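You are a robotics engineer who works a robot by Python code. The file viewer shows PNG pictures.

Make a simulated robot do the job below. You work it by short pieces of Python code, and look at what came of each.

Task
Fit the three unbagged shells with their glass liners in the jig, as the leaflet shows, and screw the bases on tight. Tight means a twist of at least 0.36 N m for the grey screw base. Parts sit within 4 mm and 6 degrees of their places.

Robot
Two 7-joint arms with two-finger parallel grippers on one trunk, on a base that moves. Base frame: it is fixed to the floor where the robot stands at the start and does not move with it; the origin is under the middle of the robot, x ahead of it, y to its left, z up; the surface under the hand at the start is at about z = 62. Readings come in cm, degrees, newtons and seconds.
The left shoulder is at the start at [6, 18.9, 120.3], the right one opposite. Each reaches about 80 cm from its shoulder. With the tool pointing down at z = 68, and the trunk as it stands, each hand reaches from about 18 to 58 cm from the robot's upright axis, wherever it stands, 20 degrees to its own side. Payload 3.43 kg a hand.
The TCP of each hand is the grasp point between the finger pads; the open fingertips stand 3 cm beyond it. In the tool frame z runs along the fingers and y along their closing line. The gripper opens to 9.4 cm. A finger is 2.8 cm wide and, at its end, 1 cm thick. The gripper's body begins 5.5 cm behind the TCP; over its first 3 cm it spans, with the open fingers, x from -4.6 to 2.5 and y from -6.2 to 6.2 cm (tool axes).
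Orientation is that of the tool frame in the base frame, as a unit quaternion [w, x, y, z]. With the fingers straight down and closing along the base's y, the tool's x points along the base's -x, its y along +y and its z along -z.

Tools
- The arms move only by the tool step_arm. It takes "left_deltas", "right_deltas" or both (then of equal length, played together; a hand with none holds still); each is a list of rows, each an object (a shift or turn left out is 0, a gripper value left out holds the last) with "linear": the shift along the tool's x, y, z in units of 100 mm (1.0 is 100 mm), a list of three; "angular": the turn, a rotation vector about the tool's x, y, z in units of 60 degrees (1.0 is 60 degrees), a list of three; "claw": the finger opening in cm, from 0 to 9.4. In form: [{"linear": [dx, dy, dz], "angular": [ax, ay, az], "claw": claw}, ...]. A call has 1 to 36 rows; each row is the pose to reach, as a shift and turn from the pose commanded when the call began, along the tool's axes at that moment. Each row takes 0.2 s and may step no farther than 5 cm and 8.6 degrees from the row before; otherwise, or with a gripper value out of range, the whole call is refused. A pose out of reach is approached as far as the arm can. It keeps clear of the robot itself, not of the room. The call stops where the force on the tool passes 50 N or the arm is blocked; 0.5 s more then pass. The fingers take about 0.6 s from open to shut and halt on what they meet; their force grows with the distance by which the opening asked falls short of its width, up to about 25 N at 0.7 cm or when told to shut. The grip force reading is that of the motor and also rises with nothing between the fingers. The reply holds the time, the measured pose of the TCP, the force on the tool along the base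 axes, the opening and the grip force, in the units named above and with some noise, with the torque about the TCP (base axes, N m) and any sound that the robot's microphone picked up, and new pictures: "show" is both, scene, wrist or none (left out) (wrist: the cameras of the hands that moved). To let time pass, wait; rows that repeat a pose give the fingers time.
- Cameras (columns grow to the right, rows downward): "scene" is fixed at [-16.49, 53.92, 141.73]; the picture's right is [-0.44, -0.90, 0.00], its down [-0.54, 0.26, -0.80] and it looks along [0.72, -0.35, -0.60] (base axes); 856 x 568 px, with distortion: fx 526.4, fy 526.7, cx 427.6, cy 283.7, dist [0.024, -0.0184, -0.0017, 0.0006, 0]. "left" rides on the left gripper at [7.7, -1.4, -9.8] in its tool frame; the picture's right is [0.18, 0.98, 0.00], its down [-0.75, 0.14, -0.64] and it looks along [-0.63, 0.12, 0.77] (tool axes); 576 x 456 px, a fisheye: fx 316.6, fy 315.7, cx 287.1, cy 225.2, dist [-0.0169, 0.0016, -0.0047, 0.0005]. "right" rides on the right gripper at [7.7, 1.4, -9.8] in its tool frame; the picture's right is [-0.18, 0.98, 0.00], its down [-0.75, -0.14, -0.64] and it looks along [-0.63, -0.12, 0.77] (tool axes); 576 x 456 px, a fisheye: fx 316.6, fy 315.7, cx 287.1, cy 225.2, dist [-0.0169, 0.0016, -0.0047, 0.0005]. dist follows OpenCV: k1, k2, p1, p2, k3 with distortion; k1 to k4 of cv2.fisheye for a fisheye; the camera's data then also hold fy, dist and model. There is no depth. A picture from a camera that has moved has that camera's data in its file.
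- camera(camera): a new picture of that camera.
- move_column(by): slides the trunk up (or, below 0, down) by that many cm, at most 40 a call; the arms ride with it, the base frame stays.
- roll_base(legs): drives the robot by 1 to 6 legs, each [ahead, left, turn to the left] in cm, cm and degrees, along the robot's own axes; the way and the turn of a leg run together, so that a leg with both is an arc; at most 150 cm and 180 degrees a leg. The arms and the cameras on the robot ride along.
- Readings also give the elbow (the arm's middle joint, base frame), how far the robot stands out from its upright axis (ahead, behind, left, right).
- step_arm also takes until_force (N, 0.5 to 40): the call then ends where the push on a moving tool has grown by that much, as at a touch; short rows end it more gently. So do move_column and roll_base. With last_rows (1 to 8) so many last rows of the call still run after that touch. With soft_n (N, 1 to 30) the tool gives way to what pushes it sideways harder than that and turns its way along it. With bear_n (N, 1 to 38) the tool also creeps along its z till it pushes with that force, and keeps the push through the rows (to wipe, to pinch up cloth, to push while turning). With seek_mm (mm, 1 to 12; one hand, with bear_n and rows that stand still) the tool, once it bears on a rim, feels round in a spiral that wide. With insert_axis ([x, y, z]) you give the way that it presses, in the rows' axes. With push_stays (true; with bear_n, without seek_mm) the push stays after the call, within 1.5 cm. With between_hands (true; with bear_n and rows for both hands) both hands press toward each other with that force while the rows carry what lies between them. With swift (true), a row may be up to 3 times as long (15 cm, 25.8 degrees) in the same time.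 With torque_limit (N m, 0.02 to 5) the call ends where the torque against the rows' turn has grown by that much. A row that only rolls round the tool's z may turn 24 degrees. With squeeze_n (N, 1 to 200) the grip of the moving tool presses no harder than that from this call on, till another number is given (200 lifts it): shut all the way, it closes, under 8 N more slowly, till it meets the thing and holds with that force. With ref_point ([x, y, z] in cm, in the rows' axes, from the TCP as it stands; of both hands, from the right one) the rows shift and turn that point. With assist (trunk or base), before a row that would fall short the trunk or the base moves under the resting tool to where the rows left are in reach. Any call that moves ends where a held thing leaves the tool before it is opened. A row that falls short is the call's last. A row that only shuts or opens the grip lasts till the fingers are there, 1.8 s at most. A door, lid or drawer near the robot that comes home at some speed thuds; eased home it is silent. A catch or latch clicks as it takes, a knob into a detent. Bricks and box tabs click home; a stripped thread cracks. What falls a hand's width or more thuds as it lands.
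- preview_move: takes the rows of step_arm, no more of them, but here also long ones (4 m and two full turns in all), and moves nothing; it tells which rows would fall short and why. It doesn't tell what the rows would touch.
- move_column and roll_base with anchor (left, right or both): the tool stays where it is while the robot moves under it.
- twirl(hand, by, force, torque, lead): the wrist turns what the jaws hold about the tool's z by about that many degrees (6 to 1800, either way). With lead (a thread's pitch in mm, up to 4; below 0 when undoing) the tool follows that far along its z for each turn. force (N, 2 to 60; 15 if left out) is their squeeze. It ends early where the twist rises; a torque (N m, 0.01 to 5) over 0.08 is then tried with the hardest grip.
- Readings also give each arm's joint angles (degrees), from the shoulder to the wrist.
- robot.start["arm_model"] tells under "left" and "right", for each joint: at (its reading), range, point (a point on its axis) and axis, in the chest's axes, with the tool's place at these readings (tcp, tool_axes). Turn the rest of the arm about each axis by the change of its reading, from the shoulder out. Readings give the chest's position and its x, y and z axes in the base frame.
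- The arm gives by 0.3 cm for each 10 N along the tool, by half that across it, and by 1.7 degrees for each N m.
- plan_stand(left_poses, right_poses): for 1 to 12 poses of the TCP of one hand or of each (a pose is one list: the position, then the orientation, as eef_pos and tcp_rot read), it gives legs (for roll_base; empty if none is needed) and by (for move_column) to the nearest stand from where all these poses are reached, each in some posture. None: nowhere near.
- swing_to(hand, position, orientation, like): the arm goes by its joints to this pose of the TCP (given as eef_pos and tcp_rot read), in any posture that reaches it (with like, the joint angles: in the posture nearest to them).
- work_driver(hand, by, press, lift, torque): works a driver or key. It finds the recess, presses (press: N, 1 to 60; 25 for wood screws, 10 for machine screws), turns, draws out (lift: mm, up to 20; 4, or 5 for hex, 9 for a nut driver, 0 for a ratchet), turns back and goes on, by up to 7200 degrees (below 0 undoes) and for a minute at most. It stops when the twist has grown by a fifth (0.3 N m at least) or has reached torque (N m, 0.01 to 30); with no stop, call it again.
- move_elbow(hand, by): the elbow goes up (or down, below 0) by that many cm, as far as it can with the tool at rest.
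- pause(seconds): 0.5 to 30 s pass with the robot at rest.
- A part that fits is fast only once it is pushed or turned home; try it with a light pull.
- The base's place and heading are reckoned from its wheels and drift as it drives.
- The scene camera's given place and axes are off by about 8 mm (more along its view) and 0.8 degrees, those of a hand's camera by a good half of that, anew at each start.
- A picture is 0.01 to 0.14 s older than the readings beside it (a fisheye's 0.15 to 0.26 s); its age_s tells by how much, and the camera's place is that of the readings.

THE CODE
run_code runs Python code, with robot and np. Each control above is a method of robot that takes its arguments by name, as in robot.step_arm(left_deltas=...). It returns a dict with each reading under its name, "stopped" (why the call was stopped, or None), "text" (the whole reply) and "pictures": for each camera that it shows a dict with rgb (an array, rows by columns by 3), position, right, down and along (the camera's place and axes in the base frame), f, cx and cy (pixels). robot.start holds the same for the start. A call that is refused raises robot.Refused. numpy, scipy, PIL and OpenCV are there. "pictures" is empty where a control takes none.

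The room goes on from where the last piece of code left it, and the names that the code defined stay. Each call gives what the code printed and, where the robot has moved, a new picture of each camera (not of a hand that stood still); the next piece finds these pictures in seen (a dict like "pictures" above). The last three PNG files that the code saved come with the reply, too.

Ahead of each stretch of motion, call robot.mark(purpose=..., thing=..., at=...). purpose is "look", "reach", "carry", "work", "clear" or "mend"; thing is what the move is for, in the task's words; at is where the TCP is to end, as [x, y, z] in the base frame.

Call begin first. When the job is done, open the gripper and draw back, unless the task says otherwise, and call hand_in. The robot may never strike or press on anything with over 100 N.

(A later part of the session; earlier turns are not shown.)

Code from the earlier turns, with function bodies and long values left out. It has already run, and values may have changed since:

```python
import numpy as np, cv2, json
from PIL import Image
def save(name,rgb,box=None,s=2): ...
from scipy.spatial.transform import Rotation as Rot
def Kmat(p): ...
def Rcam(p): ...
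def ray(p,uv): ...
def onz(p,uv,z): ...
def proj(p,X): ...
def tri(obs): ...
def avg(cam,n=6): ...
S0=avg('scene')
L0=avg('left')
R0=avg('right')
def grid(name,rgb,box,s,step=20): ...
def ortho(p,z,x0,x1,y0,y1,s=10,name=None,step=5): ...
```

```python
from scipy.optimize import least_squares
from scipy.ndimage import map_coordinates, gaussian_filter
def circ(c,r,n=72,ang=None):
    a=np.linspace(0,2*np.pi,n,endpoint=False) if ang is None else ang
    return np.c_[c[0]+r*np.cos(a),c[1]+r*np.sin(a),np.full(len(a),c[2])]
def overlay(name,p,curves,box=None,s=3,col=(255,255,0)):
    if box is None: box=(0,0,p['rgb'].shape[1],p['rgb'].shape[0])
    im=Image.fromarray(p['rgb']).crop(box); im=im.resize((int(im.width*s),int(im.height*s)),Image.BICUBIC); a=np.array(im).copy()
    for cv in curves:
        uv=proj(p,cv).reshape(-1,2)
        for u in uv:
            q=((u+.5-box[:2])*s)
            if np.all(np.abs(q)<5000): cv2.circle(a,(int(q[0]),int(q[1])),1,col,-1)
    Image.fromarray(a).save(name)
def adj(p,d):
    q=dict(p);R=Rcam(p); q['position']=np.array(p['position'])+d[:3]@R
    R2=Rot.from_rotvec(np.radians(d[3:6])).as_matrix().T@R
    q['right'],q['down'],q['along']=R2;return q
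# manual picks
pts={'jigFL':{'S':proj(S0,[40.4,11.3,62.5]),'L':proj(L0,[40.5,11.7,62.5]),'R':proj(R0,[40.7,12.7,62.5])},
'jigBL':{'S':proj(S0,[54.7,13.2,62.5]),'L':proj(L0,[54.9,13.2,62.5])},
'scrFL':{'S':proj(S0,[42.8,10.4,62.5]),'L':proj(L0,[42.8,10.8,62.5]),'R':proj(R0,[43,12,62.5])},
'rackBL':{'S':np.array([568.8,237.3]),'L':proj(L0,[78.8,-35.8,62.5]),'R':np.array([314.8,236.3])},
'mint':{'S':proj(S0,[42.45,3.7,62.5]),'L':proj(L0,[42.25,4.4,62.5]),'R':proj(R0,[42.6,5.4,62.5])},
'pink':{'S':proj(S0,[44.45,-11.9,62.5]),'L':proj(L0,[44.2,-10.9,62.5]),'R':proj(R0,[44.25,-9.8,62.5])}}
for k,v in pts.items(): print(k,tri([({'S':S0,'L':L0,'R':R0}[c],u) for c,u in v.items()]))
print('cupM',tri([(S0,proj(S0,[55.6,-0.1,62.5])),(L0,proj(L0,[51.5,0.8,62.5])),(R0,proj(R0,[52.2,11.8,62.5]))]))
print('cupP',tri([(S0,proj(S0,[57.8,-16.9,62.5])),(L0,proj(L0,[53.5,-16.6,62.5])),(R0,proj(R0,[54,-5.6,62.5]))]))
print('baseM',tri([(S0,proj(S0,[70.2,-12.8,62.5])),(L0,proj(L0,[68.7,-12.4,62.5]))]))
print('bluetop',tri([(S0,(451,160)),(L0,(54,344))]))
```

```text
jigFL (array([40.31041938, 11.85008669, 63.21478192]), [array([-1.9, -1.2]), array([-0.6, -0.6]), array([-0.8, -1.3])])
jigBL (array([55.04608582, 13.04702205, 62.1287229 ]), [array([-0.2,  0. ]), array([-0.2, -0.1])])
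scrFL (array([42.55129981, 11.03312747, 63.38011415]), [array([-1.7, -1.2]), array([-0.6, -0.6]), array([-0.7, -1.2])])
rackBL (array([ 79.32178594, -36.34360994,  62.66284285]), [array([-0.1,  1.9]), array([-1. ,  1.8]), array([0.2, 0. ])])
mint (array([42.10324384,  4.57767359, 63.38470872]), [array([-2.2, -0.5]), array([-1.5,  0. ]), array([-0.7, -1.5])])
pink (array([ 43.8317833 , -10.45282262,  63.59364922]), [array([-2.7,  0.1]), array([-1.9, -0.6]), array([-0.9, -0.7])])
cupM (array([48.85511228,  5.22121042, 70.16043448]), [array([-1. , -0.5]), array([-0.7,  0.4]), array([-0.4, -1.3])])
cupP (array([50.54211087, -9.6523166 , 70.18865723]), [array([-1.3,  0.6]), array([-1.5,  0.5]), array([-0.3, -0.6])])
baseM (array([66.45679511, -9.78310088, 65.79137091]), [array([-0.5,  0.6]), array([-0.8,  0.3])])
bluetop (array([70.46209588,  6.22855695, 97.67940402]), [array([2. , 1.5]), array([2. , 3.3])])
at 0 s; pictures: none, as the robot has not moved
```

```python
def edges(p,X,T,w=2.5,thr=6,sig=0.7):
    # X points, T tangents (3D). returns found uv, normals, ok
    key='_g%g'%sig
    if key not in p: p[key]=np.stack([gaussian_filter(p['rgb'][...,c].astype(float),sig) for c in range(3)])
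    G=p[key]
    u=proj(p,X).reshape(-1,2);u2=proj(p,X+T*0.01).reshape(-1,2);t=u2-u;t/=np.linalg.norm(t,axis=1,keepdims=True)+1e-12;n=np.c_[-t[:,1],t[:,0]]
    s=np.arange(-w,w+.01,0.1);q=u[:,None]+n[:,None]*s[None,:,None]
    def samp(q): return np.stack([map_coordinates(G[c],[q[...,1],q[...,0]],order=3,prefilter=False,mode='nearest') for c in range(3)],-1)
    g=np.linalg.norm(samp(q+n[:,None]*.5)-samp(q-n[:,None]*.5),axis=-1)
    i=g.argmax(1);H,W=G.shape[1:]
    ok=(i>0)&(i<len(s)-1)&(g.max(1)>thr)&(u[:,0]>3)&(u[:,0]<W-4)&(u[:,1]>3)&(u[:,1]<H-4)
    return u+n*s[i][:,None],n,ok
par=dict(zt=62.0,Rro=5.5,Rri=4.3,hr=1.2,Rgo=2.65,Rgi=1.7,hg=0.9,Rpo=2.05,hp=0.7,Rb=6.1,hb=3.6,Rco=5.8,hc=8.1,hpl=0.6,Rci=5.5)
objs=dict(ringL=(34.5,42.2),ringM=(56.6,22.0),ringR=(68.2,-27.6),g1=(44.6,32.6),g2=(43.4,51.8),g3=(39.5,-27.5),p1=(34.9,12),p2=(36,4.2),p3=(36.2,-16.3),
 baseL=(33.5,28.2),baseM=(66.5,-9.7),baseR=(88.5,-40.5),cupM=(48.9,5.2),cupP=(50.6,-9.6),cupB=(52.4,-24.5))
for k,v in objs.items(): par[k+'x'],par[k+'y']=v
vis=dict(S='ringL ringM ringR g1 g2 p1 p2 baseL baseM baseR cupM cupP',L='ringL ringM ringR g1 g2 p2 p3 baseL baseM cupM cupP',R='ringM ringR g3 p1 p2 p3 cupM cupP cupB')
cams=dict(S=S0,L=L0,R=R0)
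for c in cams:
    for i in range(6): par[c+str(i)]=0.
def curves(par,c):
    out=[];pos=cams[c]['position']
    for o in vis[c].split():
        x,y=par[o+'x'],par[o+'y'];zt=par['zt'];a0=np.arctan2(pos[1]-objs[o][1],pos[0]-objs[o][0])
        near=a0+np.radians(np.linspace(-75,75,20));far=near+np.pi
        if o[0]=='r': L=[(par['Rro'],par['hr'],far),(par['Rri'],par['hr'],near),(par['Rro'],par['hr'],near),(par['Rri'],par['hr'],far)]
        if o[0]=='g': L=[(par['Rgo'],par['hg'],far),(par['Rgi'],par['hg'],near),(par['Rgo'],0,near),(par['Rgi'],0,far)]
        if o[0]=='p': L=[(par['Rpo'],par['hp'],far),(par['Rpo'],0,near)]
        if o[0]=='b': L=[(par['Rb'],par['hb'],far),(par['Rb'],0,near)]
        if o[0]=='c': L=[(par['Rco'],par['hc'],far),(par['Rco'],par['hpl'],near)]+([(par['Rci'],par['hpl'],far[6:14])])
        for r,h,a in L: out.append((circ((x,y,zt+h),r,ang=a),np.c_[-np.sin(a),np.cos(a),0*a]))
    return np.vstack([a for a,b in out]),np.vstack([b for a,b in out])
def camof(par,c): return adj(cams[c],np.array([par[c+str(i)] for i in range(6)]))
keys=list(par)
for it,w in enumerate([4,3,2.5,2,1.5,1.5]):
    ob={}
    for c in cams:
        X,T=curves(par,c);q=camof(par,c);ob[c]=edges(q,X,T,w)
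    def res(v):
        pr=dict(zip(keys,v));r=[]
        for c in cams:
            X,T=curves(pr,c);u,n,ok=ob[c];e=((proj(camof(pr,c),X)-u)*n).sum(1)[ok]
            r.append(np.sign(e)*np.sqrt(np.log1p((e/0.5)**2)))
            sg=np.array([.45,.45,.7,.5,.5,.5])*(1 if c=='S' else .55)
            r.append(np.array([pr[c+str(i)] for i in range(6)])/sg*2)
        r.append([(pr['zt']-62)/0.5])
        return np.concatenate(r)
    s=least_squares(res,[par[k] for k in keys],max_nfev=20);par=dict(zip(keys,s.x))
print({k:round(float(v),2) for k,v in par.items()})
for c,nm in zip('SLR','abc'): overlay(nm+'.png',camof(par,c),[curves(par,c)[0]],{'S':(250,180,680,530),'L':(0,0,450,260),'R':(280,0,576,240)}[c],3)
```

```text
{'zt': 61.98, 'Rro': 5.53, 'Rri': 4.3, 'hr': 0.9, 'Rgo': 2.5, 'Rgi': 1.8, 'hg': 0.41, 'Rpo': 2.17, 'hp': 0.12, 'Rb': 6.17, 'hb': 3.08, 'Rco': 5.8, 'hc': 7.39, 'hpl': 0.74, 'Rci': 4.95, 'ringLx': 34.15, 'ringLy': 42.12, 'ringMx': 56.48, 'ringMy': 21.87, 'ringRx': 68.14, 'ringRy': -28.19, 'g1x': 44.59, 'g1y': 32.67, 'g2x': 43.27, 'g2y': 51.89, 'g3x': 39.3, 'g3y': -27.95, 'p1x': 34.54, 'p1y': 11.86, 'p2x': 35.73, 'p2y': 4.05, 'p3x': 36.03, 'p3y': -16.88, 'baseLx': 33.6, 'baseLy': 28.28, 'baseMx': 66.32, 'baseMy': -9.87, 'baseRx': 87.25, 'baseRy': -40.59, 'cupMx': 48.69, 'cupMy': 5.17, 'cupPx': 50.41, 'cupPy': -9.94, 'cupBx': 52.1, 'cupBy': -24.99, 'S0': 0.07, 'S1': -0.34, 'S2': 1.13, 'S3': -0.41, 'S4': 0.04, 'S5': 0.47, 'L0': 0.25, 'L1': -0.04, 'L2': 0.04, 'L3': 0.49, 'L4': -0.08, 'L5': -0.18, 'R0': -0.16, 'R1': -0.01, 'R2': -0.17, 'R3': 0.21, 'R4': -0.39, 'R5': -0.43}
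at 0 s; pictures: a.png, b.png, c.png
```

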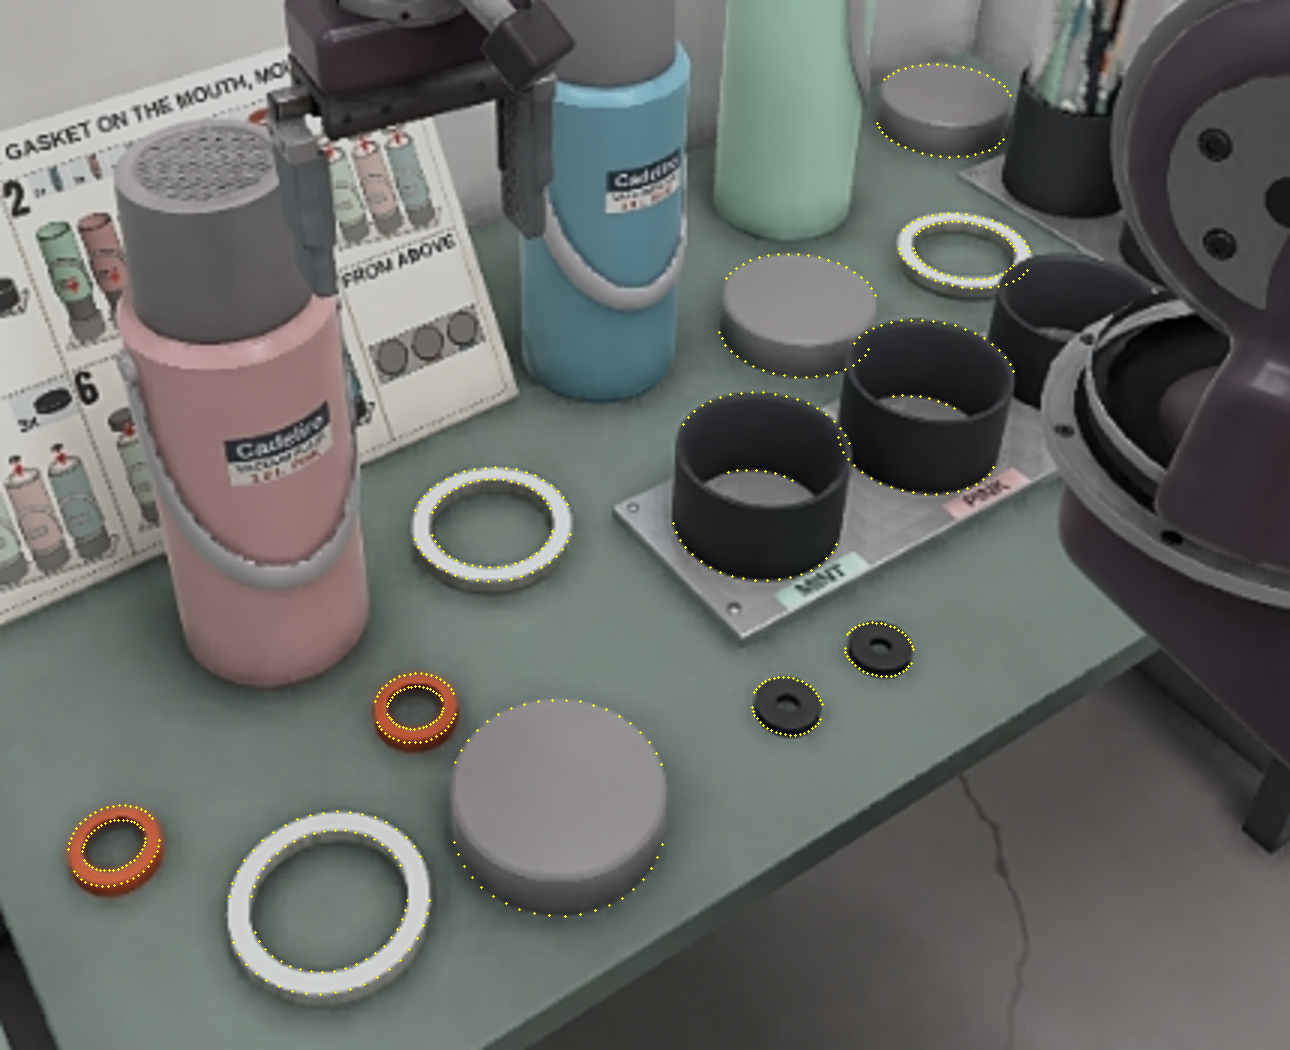

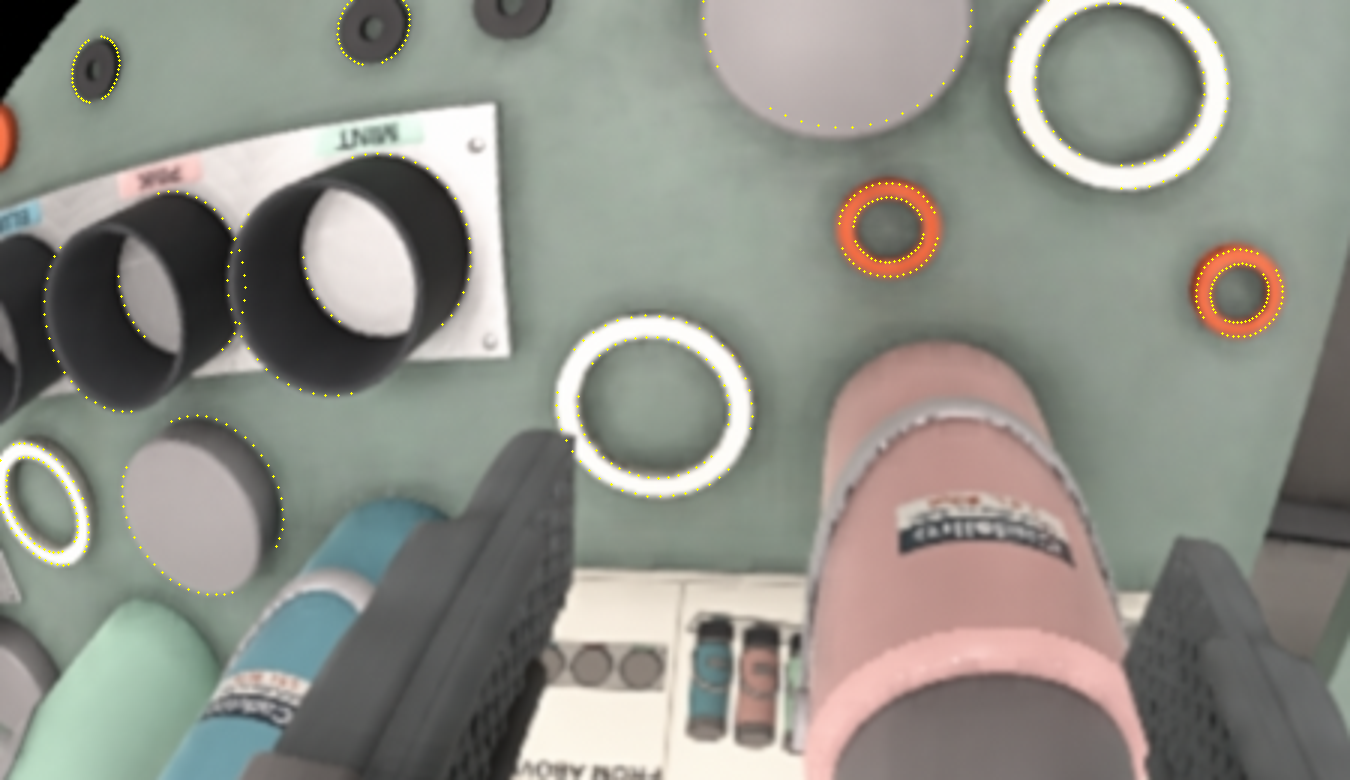

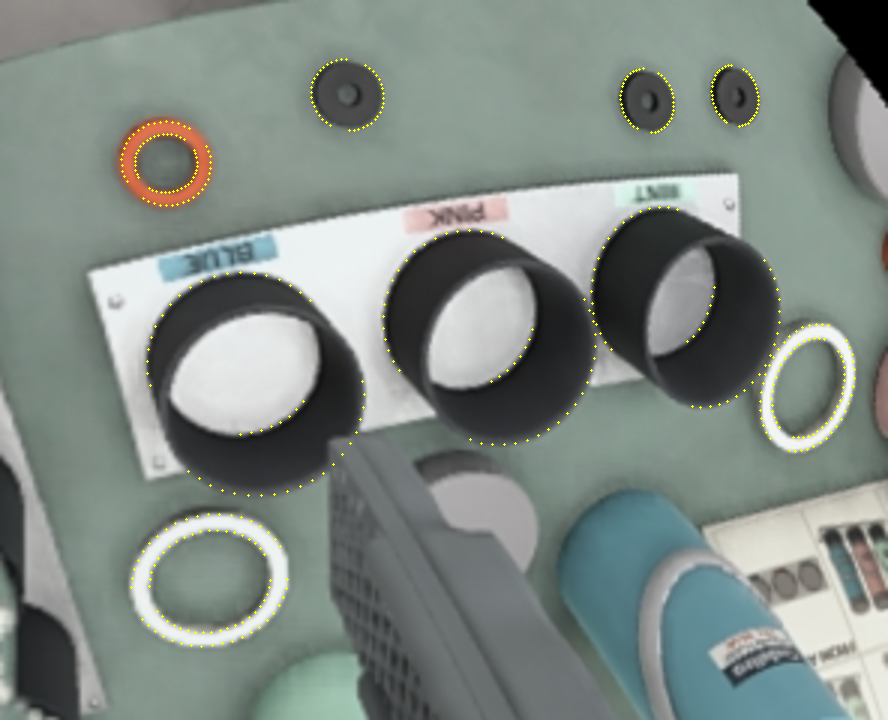

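```python
Sc,Lc,Rc=[camof(par,c) for c in 'SLR']
def sil(p,c,z,r):
    # silhouette points of a vertical cylinder
    d=p['position'][:2]-np.array(c);a0=np.arctan2(d[1],d[0]);da=np.arccos(r/np.linalg.norm(d))
    return [np.array([c[0]+r*np.cos(a0+s*da),c[1]+r*np.sin(a0+s*da),z]) for s in (-1,1)]
def axis_from(p,uvl,uvr):
    a,b=ray(p,uvl)[0][:2],ray(p,uvr)[0][:2];a/=np.linalg.norm(a);b/=np.linalg.norm(b)
    m=(a+b);m/=np.linalg.norm(m);return m,np.arccos(a@b)/2
for nm,l,r,f in [('mint',(488,240),(534,240),(512,259.5)),('blue',(423.5,290),(475.3,290),(449,313)),('pink',(309,380),(372.5,378),(339,408))]:
    m,h=axis_from(Sc,l,r);F=onz(Sc,f,61.8);dn=np.linalg.norm(F[:2]-Sc['position'][:2]);D=dn/(1-np.sin(h));print(nm,Sc['position'][:2]+m*D,D*np.sin(h))
m,h=axis_from(Sc,(595,185),(640,190));print('liner',m,np.degrees(h))
m2,h=axis_from(Sc,(583.5,240),(626,240));F=onz(Sc,(607,252),62.5);print(F)
sh=dict(mint=(82.3,-20.0),blue=(70.7,5.3),pink=(55.7,37.4))
cv=[]
for c in sh.values():
    cv+=[circ((*c,61.8),5.9),circ((*c,88),5.9),circ((*c,89),5.1),circ((*c,97.8),4.7)]
lin=[(46.5,-46.8),(60,-45.2),(73.5,-43.6)]
for c in lin: cv+=[circ((*c,62.5),5.7),circ((*c,71),5.7),circ((*c,84),5.2),circ((*c,93),2.2)]
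overlay('a.png',Sc,cv,(260,100,680,420),3.2);overlay('b.png',Rc,cv,(130,40,576,340),3);overlay('c.png',Lc,cv,(0,90,420,390),3)
```

```text
mint [ 82.88192371 -19.41329428] 6.102649396783741
blue [71.19036404  5.60598719] 6.161228775703035
pink [56.35433186 37.70118664] 6.110147799584373
liner [ 0.67447111 -0.73830124] 2.383410755356759
[ 68.25845821 -40.20201522  62.5       ]
at 0 s; pictures: a.png, b.png, c.png
```

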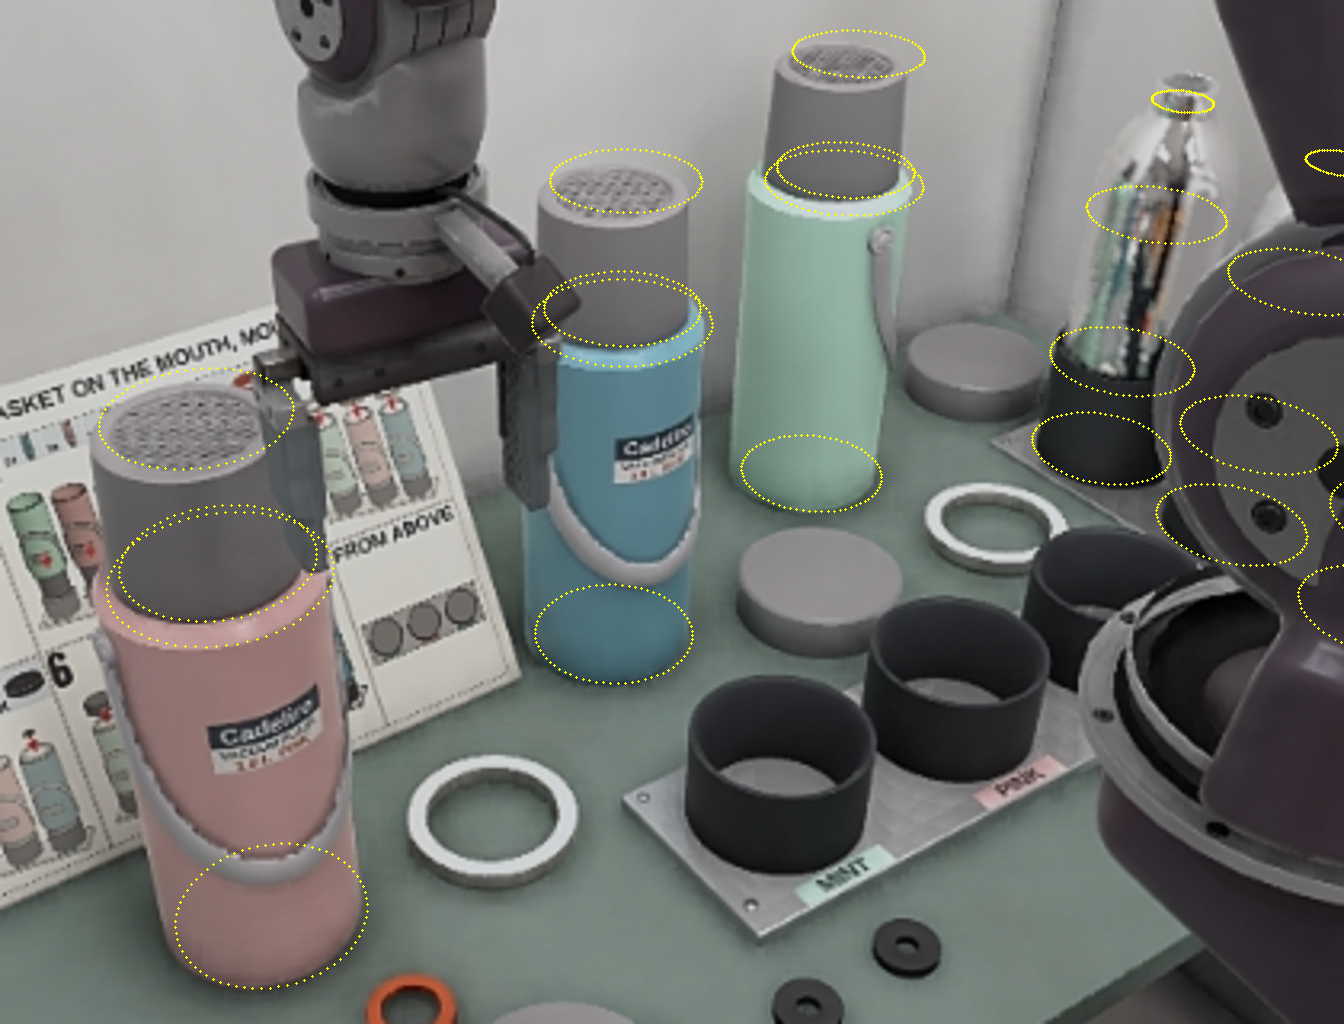

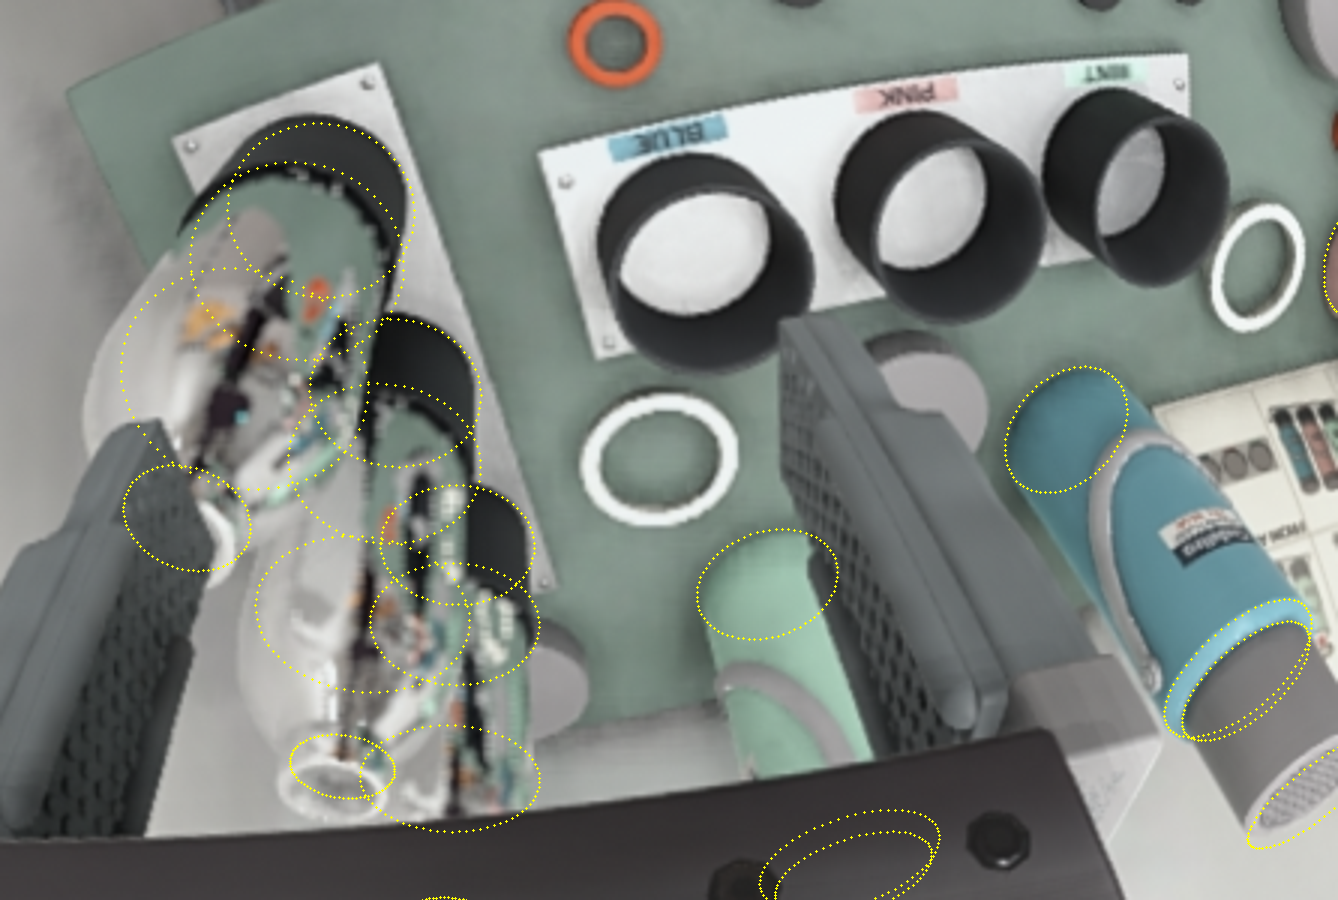

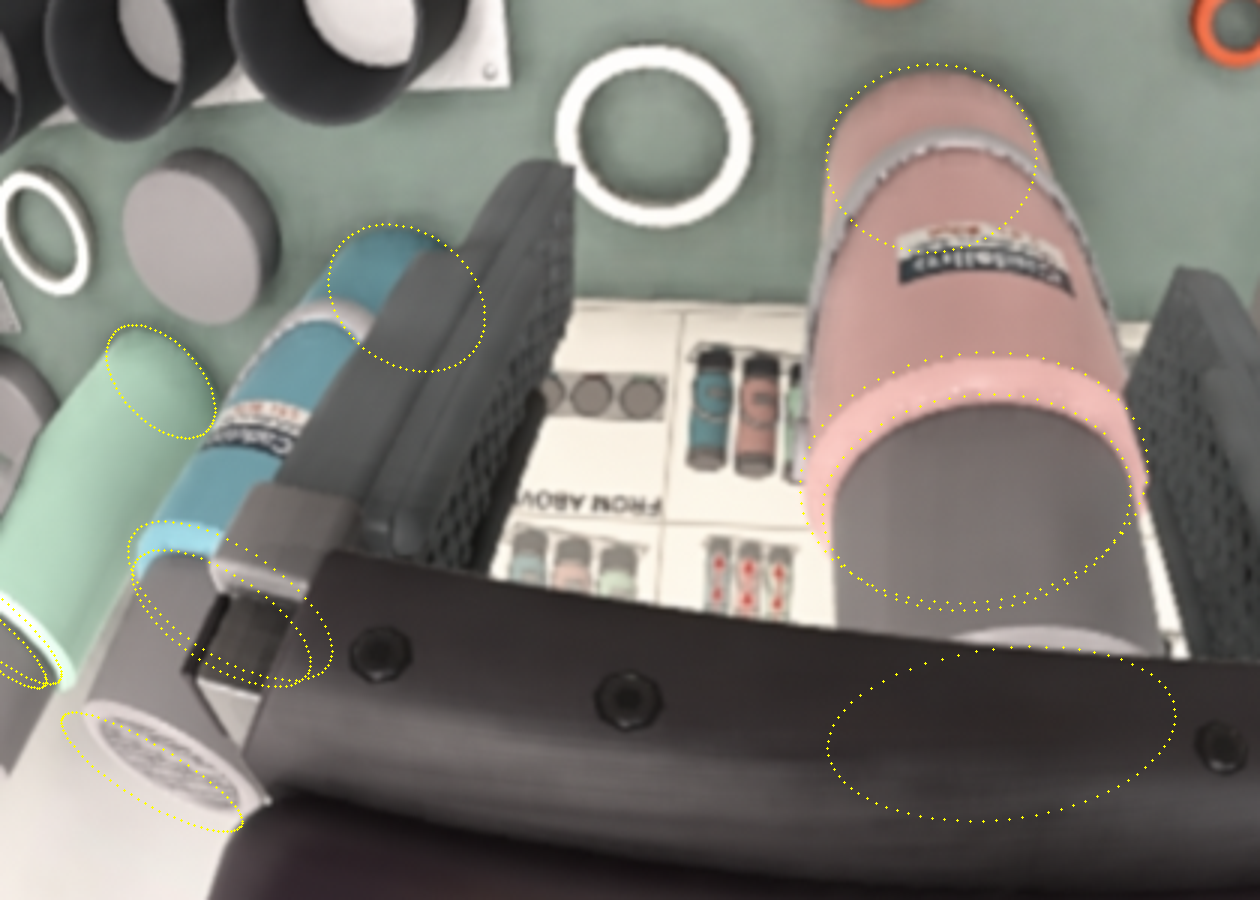

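```python
g=np.clip((S0['rgb']/255.)**0.6*255,0,255).astype(np.uint8)
grid('a.png',g,(430,300,856,568),3,20)
grid('b.png',g,(0,230,260,568),3,20)
grid('c.png',g,(540,0,856,300),3.5,20)
th=np.radians(6.5);Tm=np.array([[np.cos(th),np.sin(th)],[-np.sin(th),np.cos(th)]])
def uv_(X): return np.round(Tm@np.array(X)[:2],1)
for z in (0,10,20,30,40): print(z,onz(Sc,(622,532),z).round(1),onz(Sc,(548,567),z).round(1),onz(Sc,(690,567),z).round(1))
print('foot',onz(Sc,(673,460),0))
for nm,p,u in [('corner',Sc,(571,197)),('frontR',Rc,(151.5,70)),('backL',Sc,(190,337)),('front',Sc,(500,476)),('front2',Sc,(350,566)),('backR',Rc,(340,279))]:
    X=onz(p,u,61.8);print(nm,X.round(1),uv_(X))
print('wallcorner dir',ray(Sc,(575,195)),ray(Sc,(598,50)))
```

```text
0 [ 27.3 -25.5   0. ] [28.6 -1.9  0. ] [ 12.6 -34.6   0. ]
10 [ 24.3 -19.9  10. ] [25.5  2.  10. ] [ 10.6 -28.4  10. ]
20 [ 21.2 -14.3  20. ] [22.4  5.9 20. ] [  8.6 -22.2  20. ]
30 [18.2 -8.7 30. ] [19.3  9.8 30. ] [  6.6 -16.   30. ]
40 [15.2 -3.1 40. ] [16.1 13.7 40. ] [ 4.6 -9.7 40. ]
foot [ 37.65675678 -55.07680233   0.        ]
corner [ 98.  -52.   61.8] [ 91.5 -62.7]
frontR [ 34.7 -60.3  61.8] [ 27.7 -63.9]
backL [84.  63.3 61.8] [90.7 53.3]
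front [24.9 20.6 61.8] [27.  17.6]
front2 [22.2 48.1 61.8] [27.5 45.2]
backR [ 96.2 -32.1  61.8] [ 91.9 -42.8]
wallcorner dir [[ 0.64940703 -0.61093995 -0.45279454]] [[ 0.71338334 -0.66246612 -0.2285232 ]]
at 0 s; pictures: a.png, b.png, c.png
```

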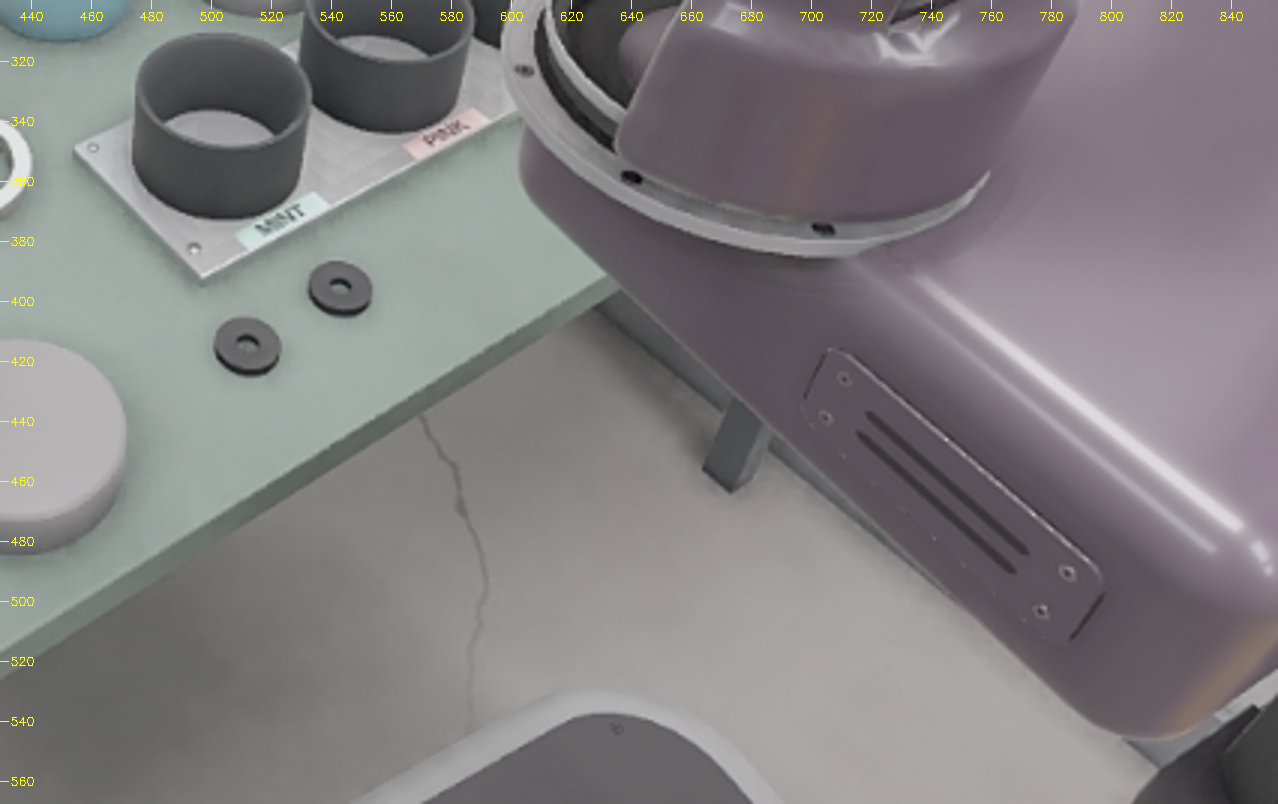

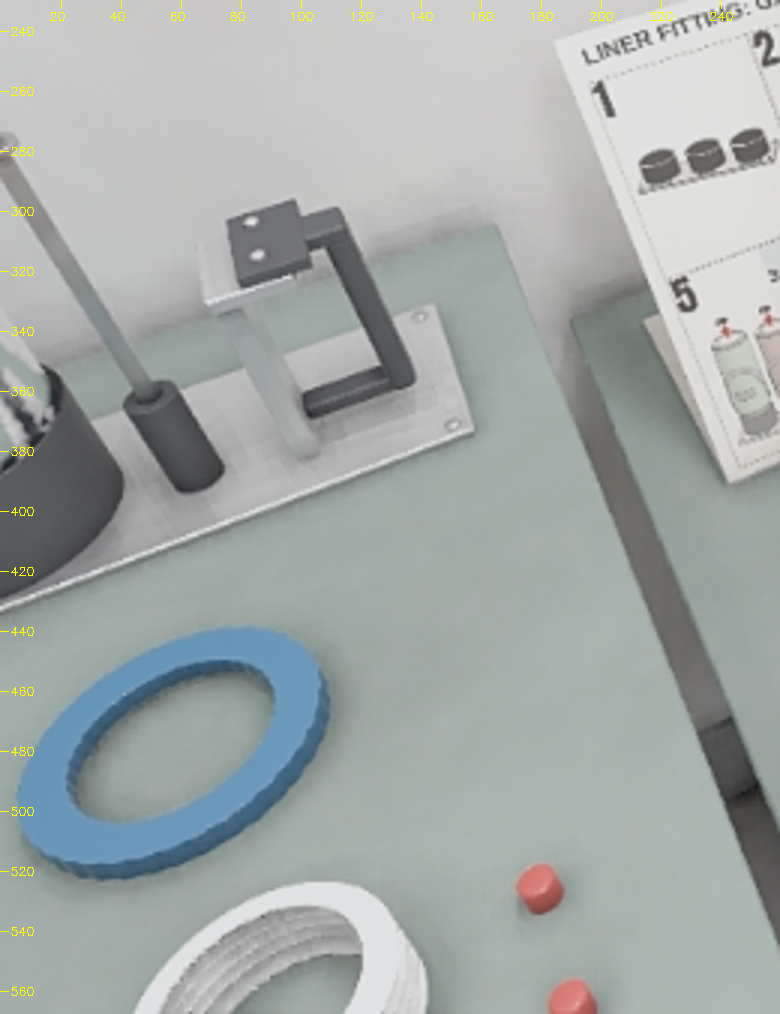

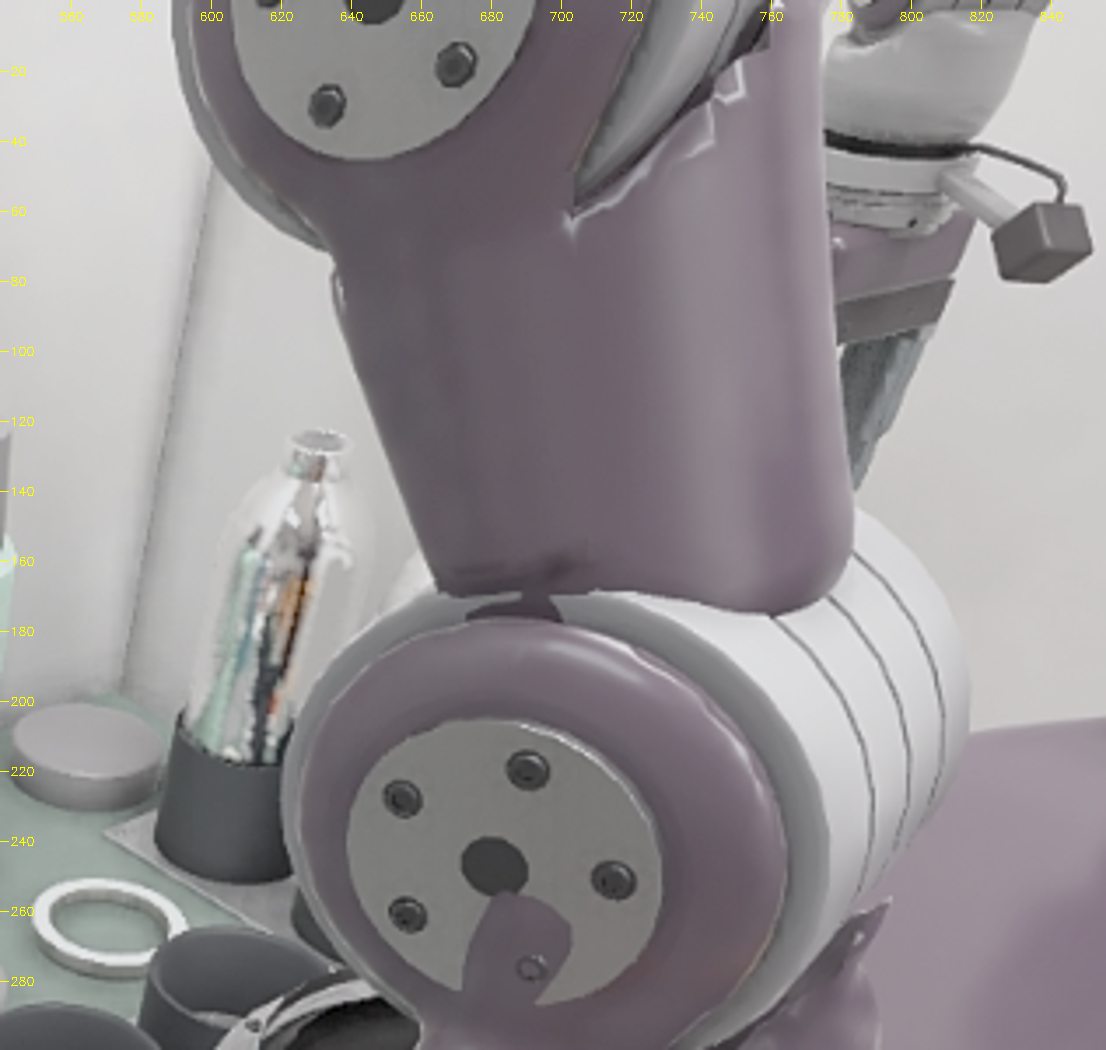

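```python
sp=dict(pinkx=56.3,pinky=37.7,bluex=71.1,bluey=5.7,mintx=82.8,minty=-19.4,zt=96.7,Rt=4.4,zc=88.5,Rc=4.85,zs=87.5,Rs=5.7,Rl=6.05)
cc=dict(S=Sc,L=Lc,R=Rc)
def scurves(sp,c):
    out=[];p=cc[c]
    for o in {'S':['pink','blue','mint'],'L':['pink','blue'],'R':['blue']}[c]:
        ctr=(sp[o+'x'],sp[o+'y']);d=p['position'][:2]-np.array(ctr);a0=np.arctan2(d[1],d[0])
        near=a0+np.radians(np.linspace(-70,70,20));far=near+np.pi
        L=[(sp['Rt'],sp['zt'],near),(sp['Rc'],sp['zc'],near),(sp['Rs'],sp['zs'],near)]
        if c=='S' or (c=='L' and o=='blue'): L.append((sp['Rt'],sp['zt'],far))
        if c=='L' and o=='pink': L[0]=(sp['Rt'],sp['zt'],near[7:13])
        if c=='L' and o=='blue': L=[L[0],L[-1]]
        for r,z,a in L: out.append((circ((*ctr,z),r,ang=a),np.c_[-np.sin(a),np.cos(a),0*a]))
        for (z0,r0,z1,r1) in [(sp['zc'],sp['Rc'],sp['zt'],sp['Rt']),(66,sp['Rl'],sp['zs'],sp['Rs'])]:
            for f in np.linspace(.15,.85,12):
                for X in sil(p,ctr,z0+f*(z1-z0),r0+f*(r1-r0)): out.append((X[None],np.array([[0,0,1.]])))
    return np.vstack([a for a,b in out]),np.vstack([b for a,b in out])
ks=list(sp)
for w in [3,2.5,2,1.5,1.5]:
    ob={c:edges(cc[c],*scurves(sp,c),w) for c in cc}
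    def res(v):
        pr=dict(zip(ks,v));r=[]
        for c in cc:
            X,T=scurves(pr,c);u,n,ok=ob[c];e=((proj(cc[c],X)-u)*n).sum(1)[ok];r.append(np.sign(e)*np.sqrt(np.log1p((e/0.5)**2)))
        return np.concatenate(r)
    sp=dict(zip(ks,least_squares(res,[sp[k] for k in ks],max_nfev=20).x))
print({k:round(float(v),2) for k,v in sp.items()})
overlay('a.png',Sc,[scurves(sp,'S')[0]],(270,100,560,420),4);overlay('b.png',Lc,[scurves(sp,'L')[0]],(0,90,420,390),3)
r=robot.preview_move(left_deltas=[{'linear':[-1.4,0.7,0]},{'linear':[-1.4,0.7,0.4]}]);print(r)
```

```text
{'pinkx': 56.35, 'pinky': 37.81, 'bluex': 71.2, 'bluey': 5.84, 'mintx': 82.98, 'minty': -19.17, 'zt': 96.65, 'Rt': 4.66, 'zc': 88.56, 'Rc': 5.15, 'zs': 87.71, 'Rs': 6.19, 'Rl': 6.17}
{'stopped': None, 'text': 'left hand would fall short: row 1 (row 1: joint 6 at its end (1 is at the shoulder); short by 0.4 cm and 0.0 degrees; another posture of the arm reaches the last pose; with assist the robot looks for a place from which the rows are in reach)', 'left hand would fall short': 'row 1 (row 1: joint 6 at its end (1 is at the shoulder); short by 0.4 cm and 0.0 degrees; another posture of the arm reaches the last pose; with assist the robot looks for a place from which the rows are in reach)', 'pictures': {}}
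at 0 s; pictures: scene, a.png, b.png
```

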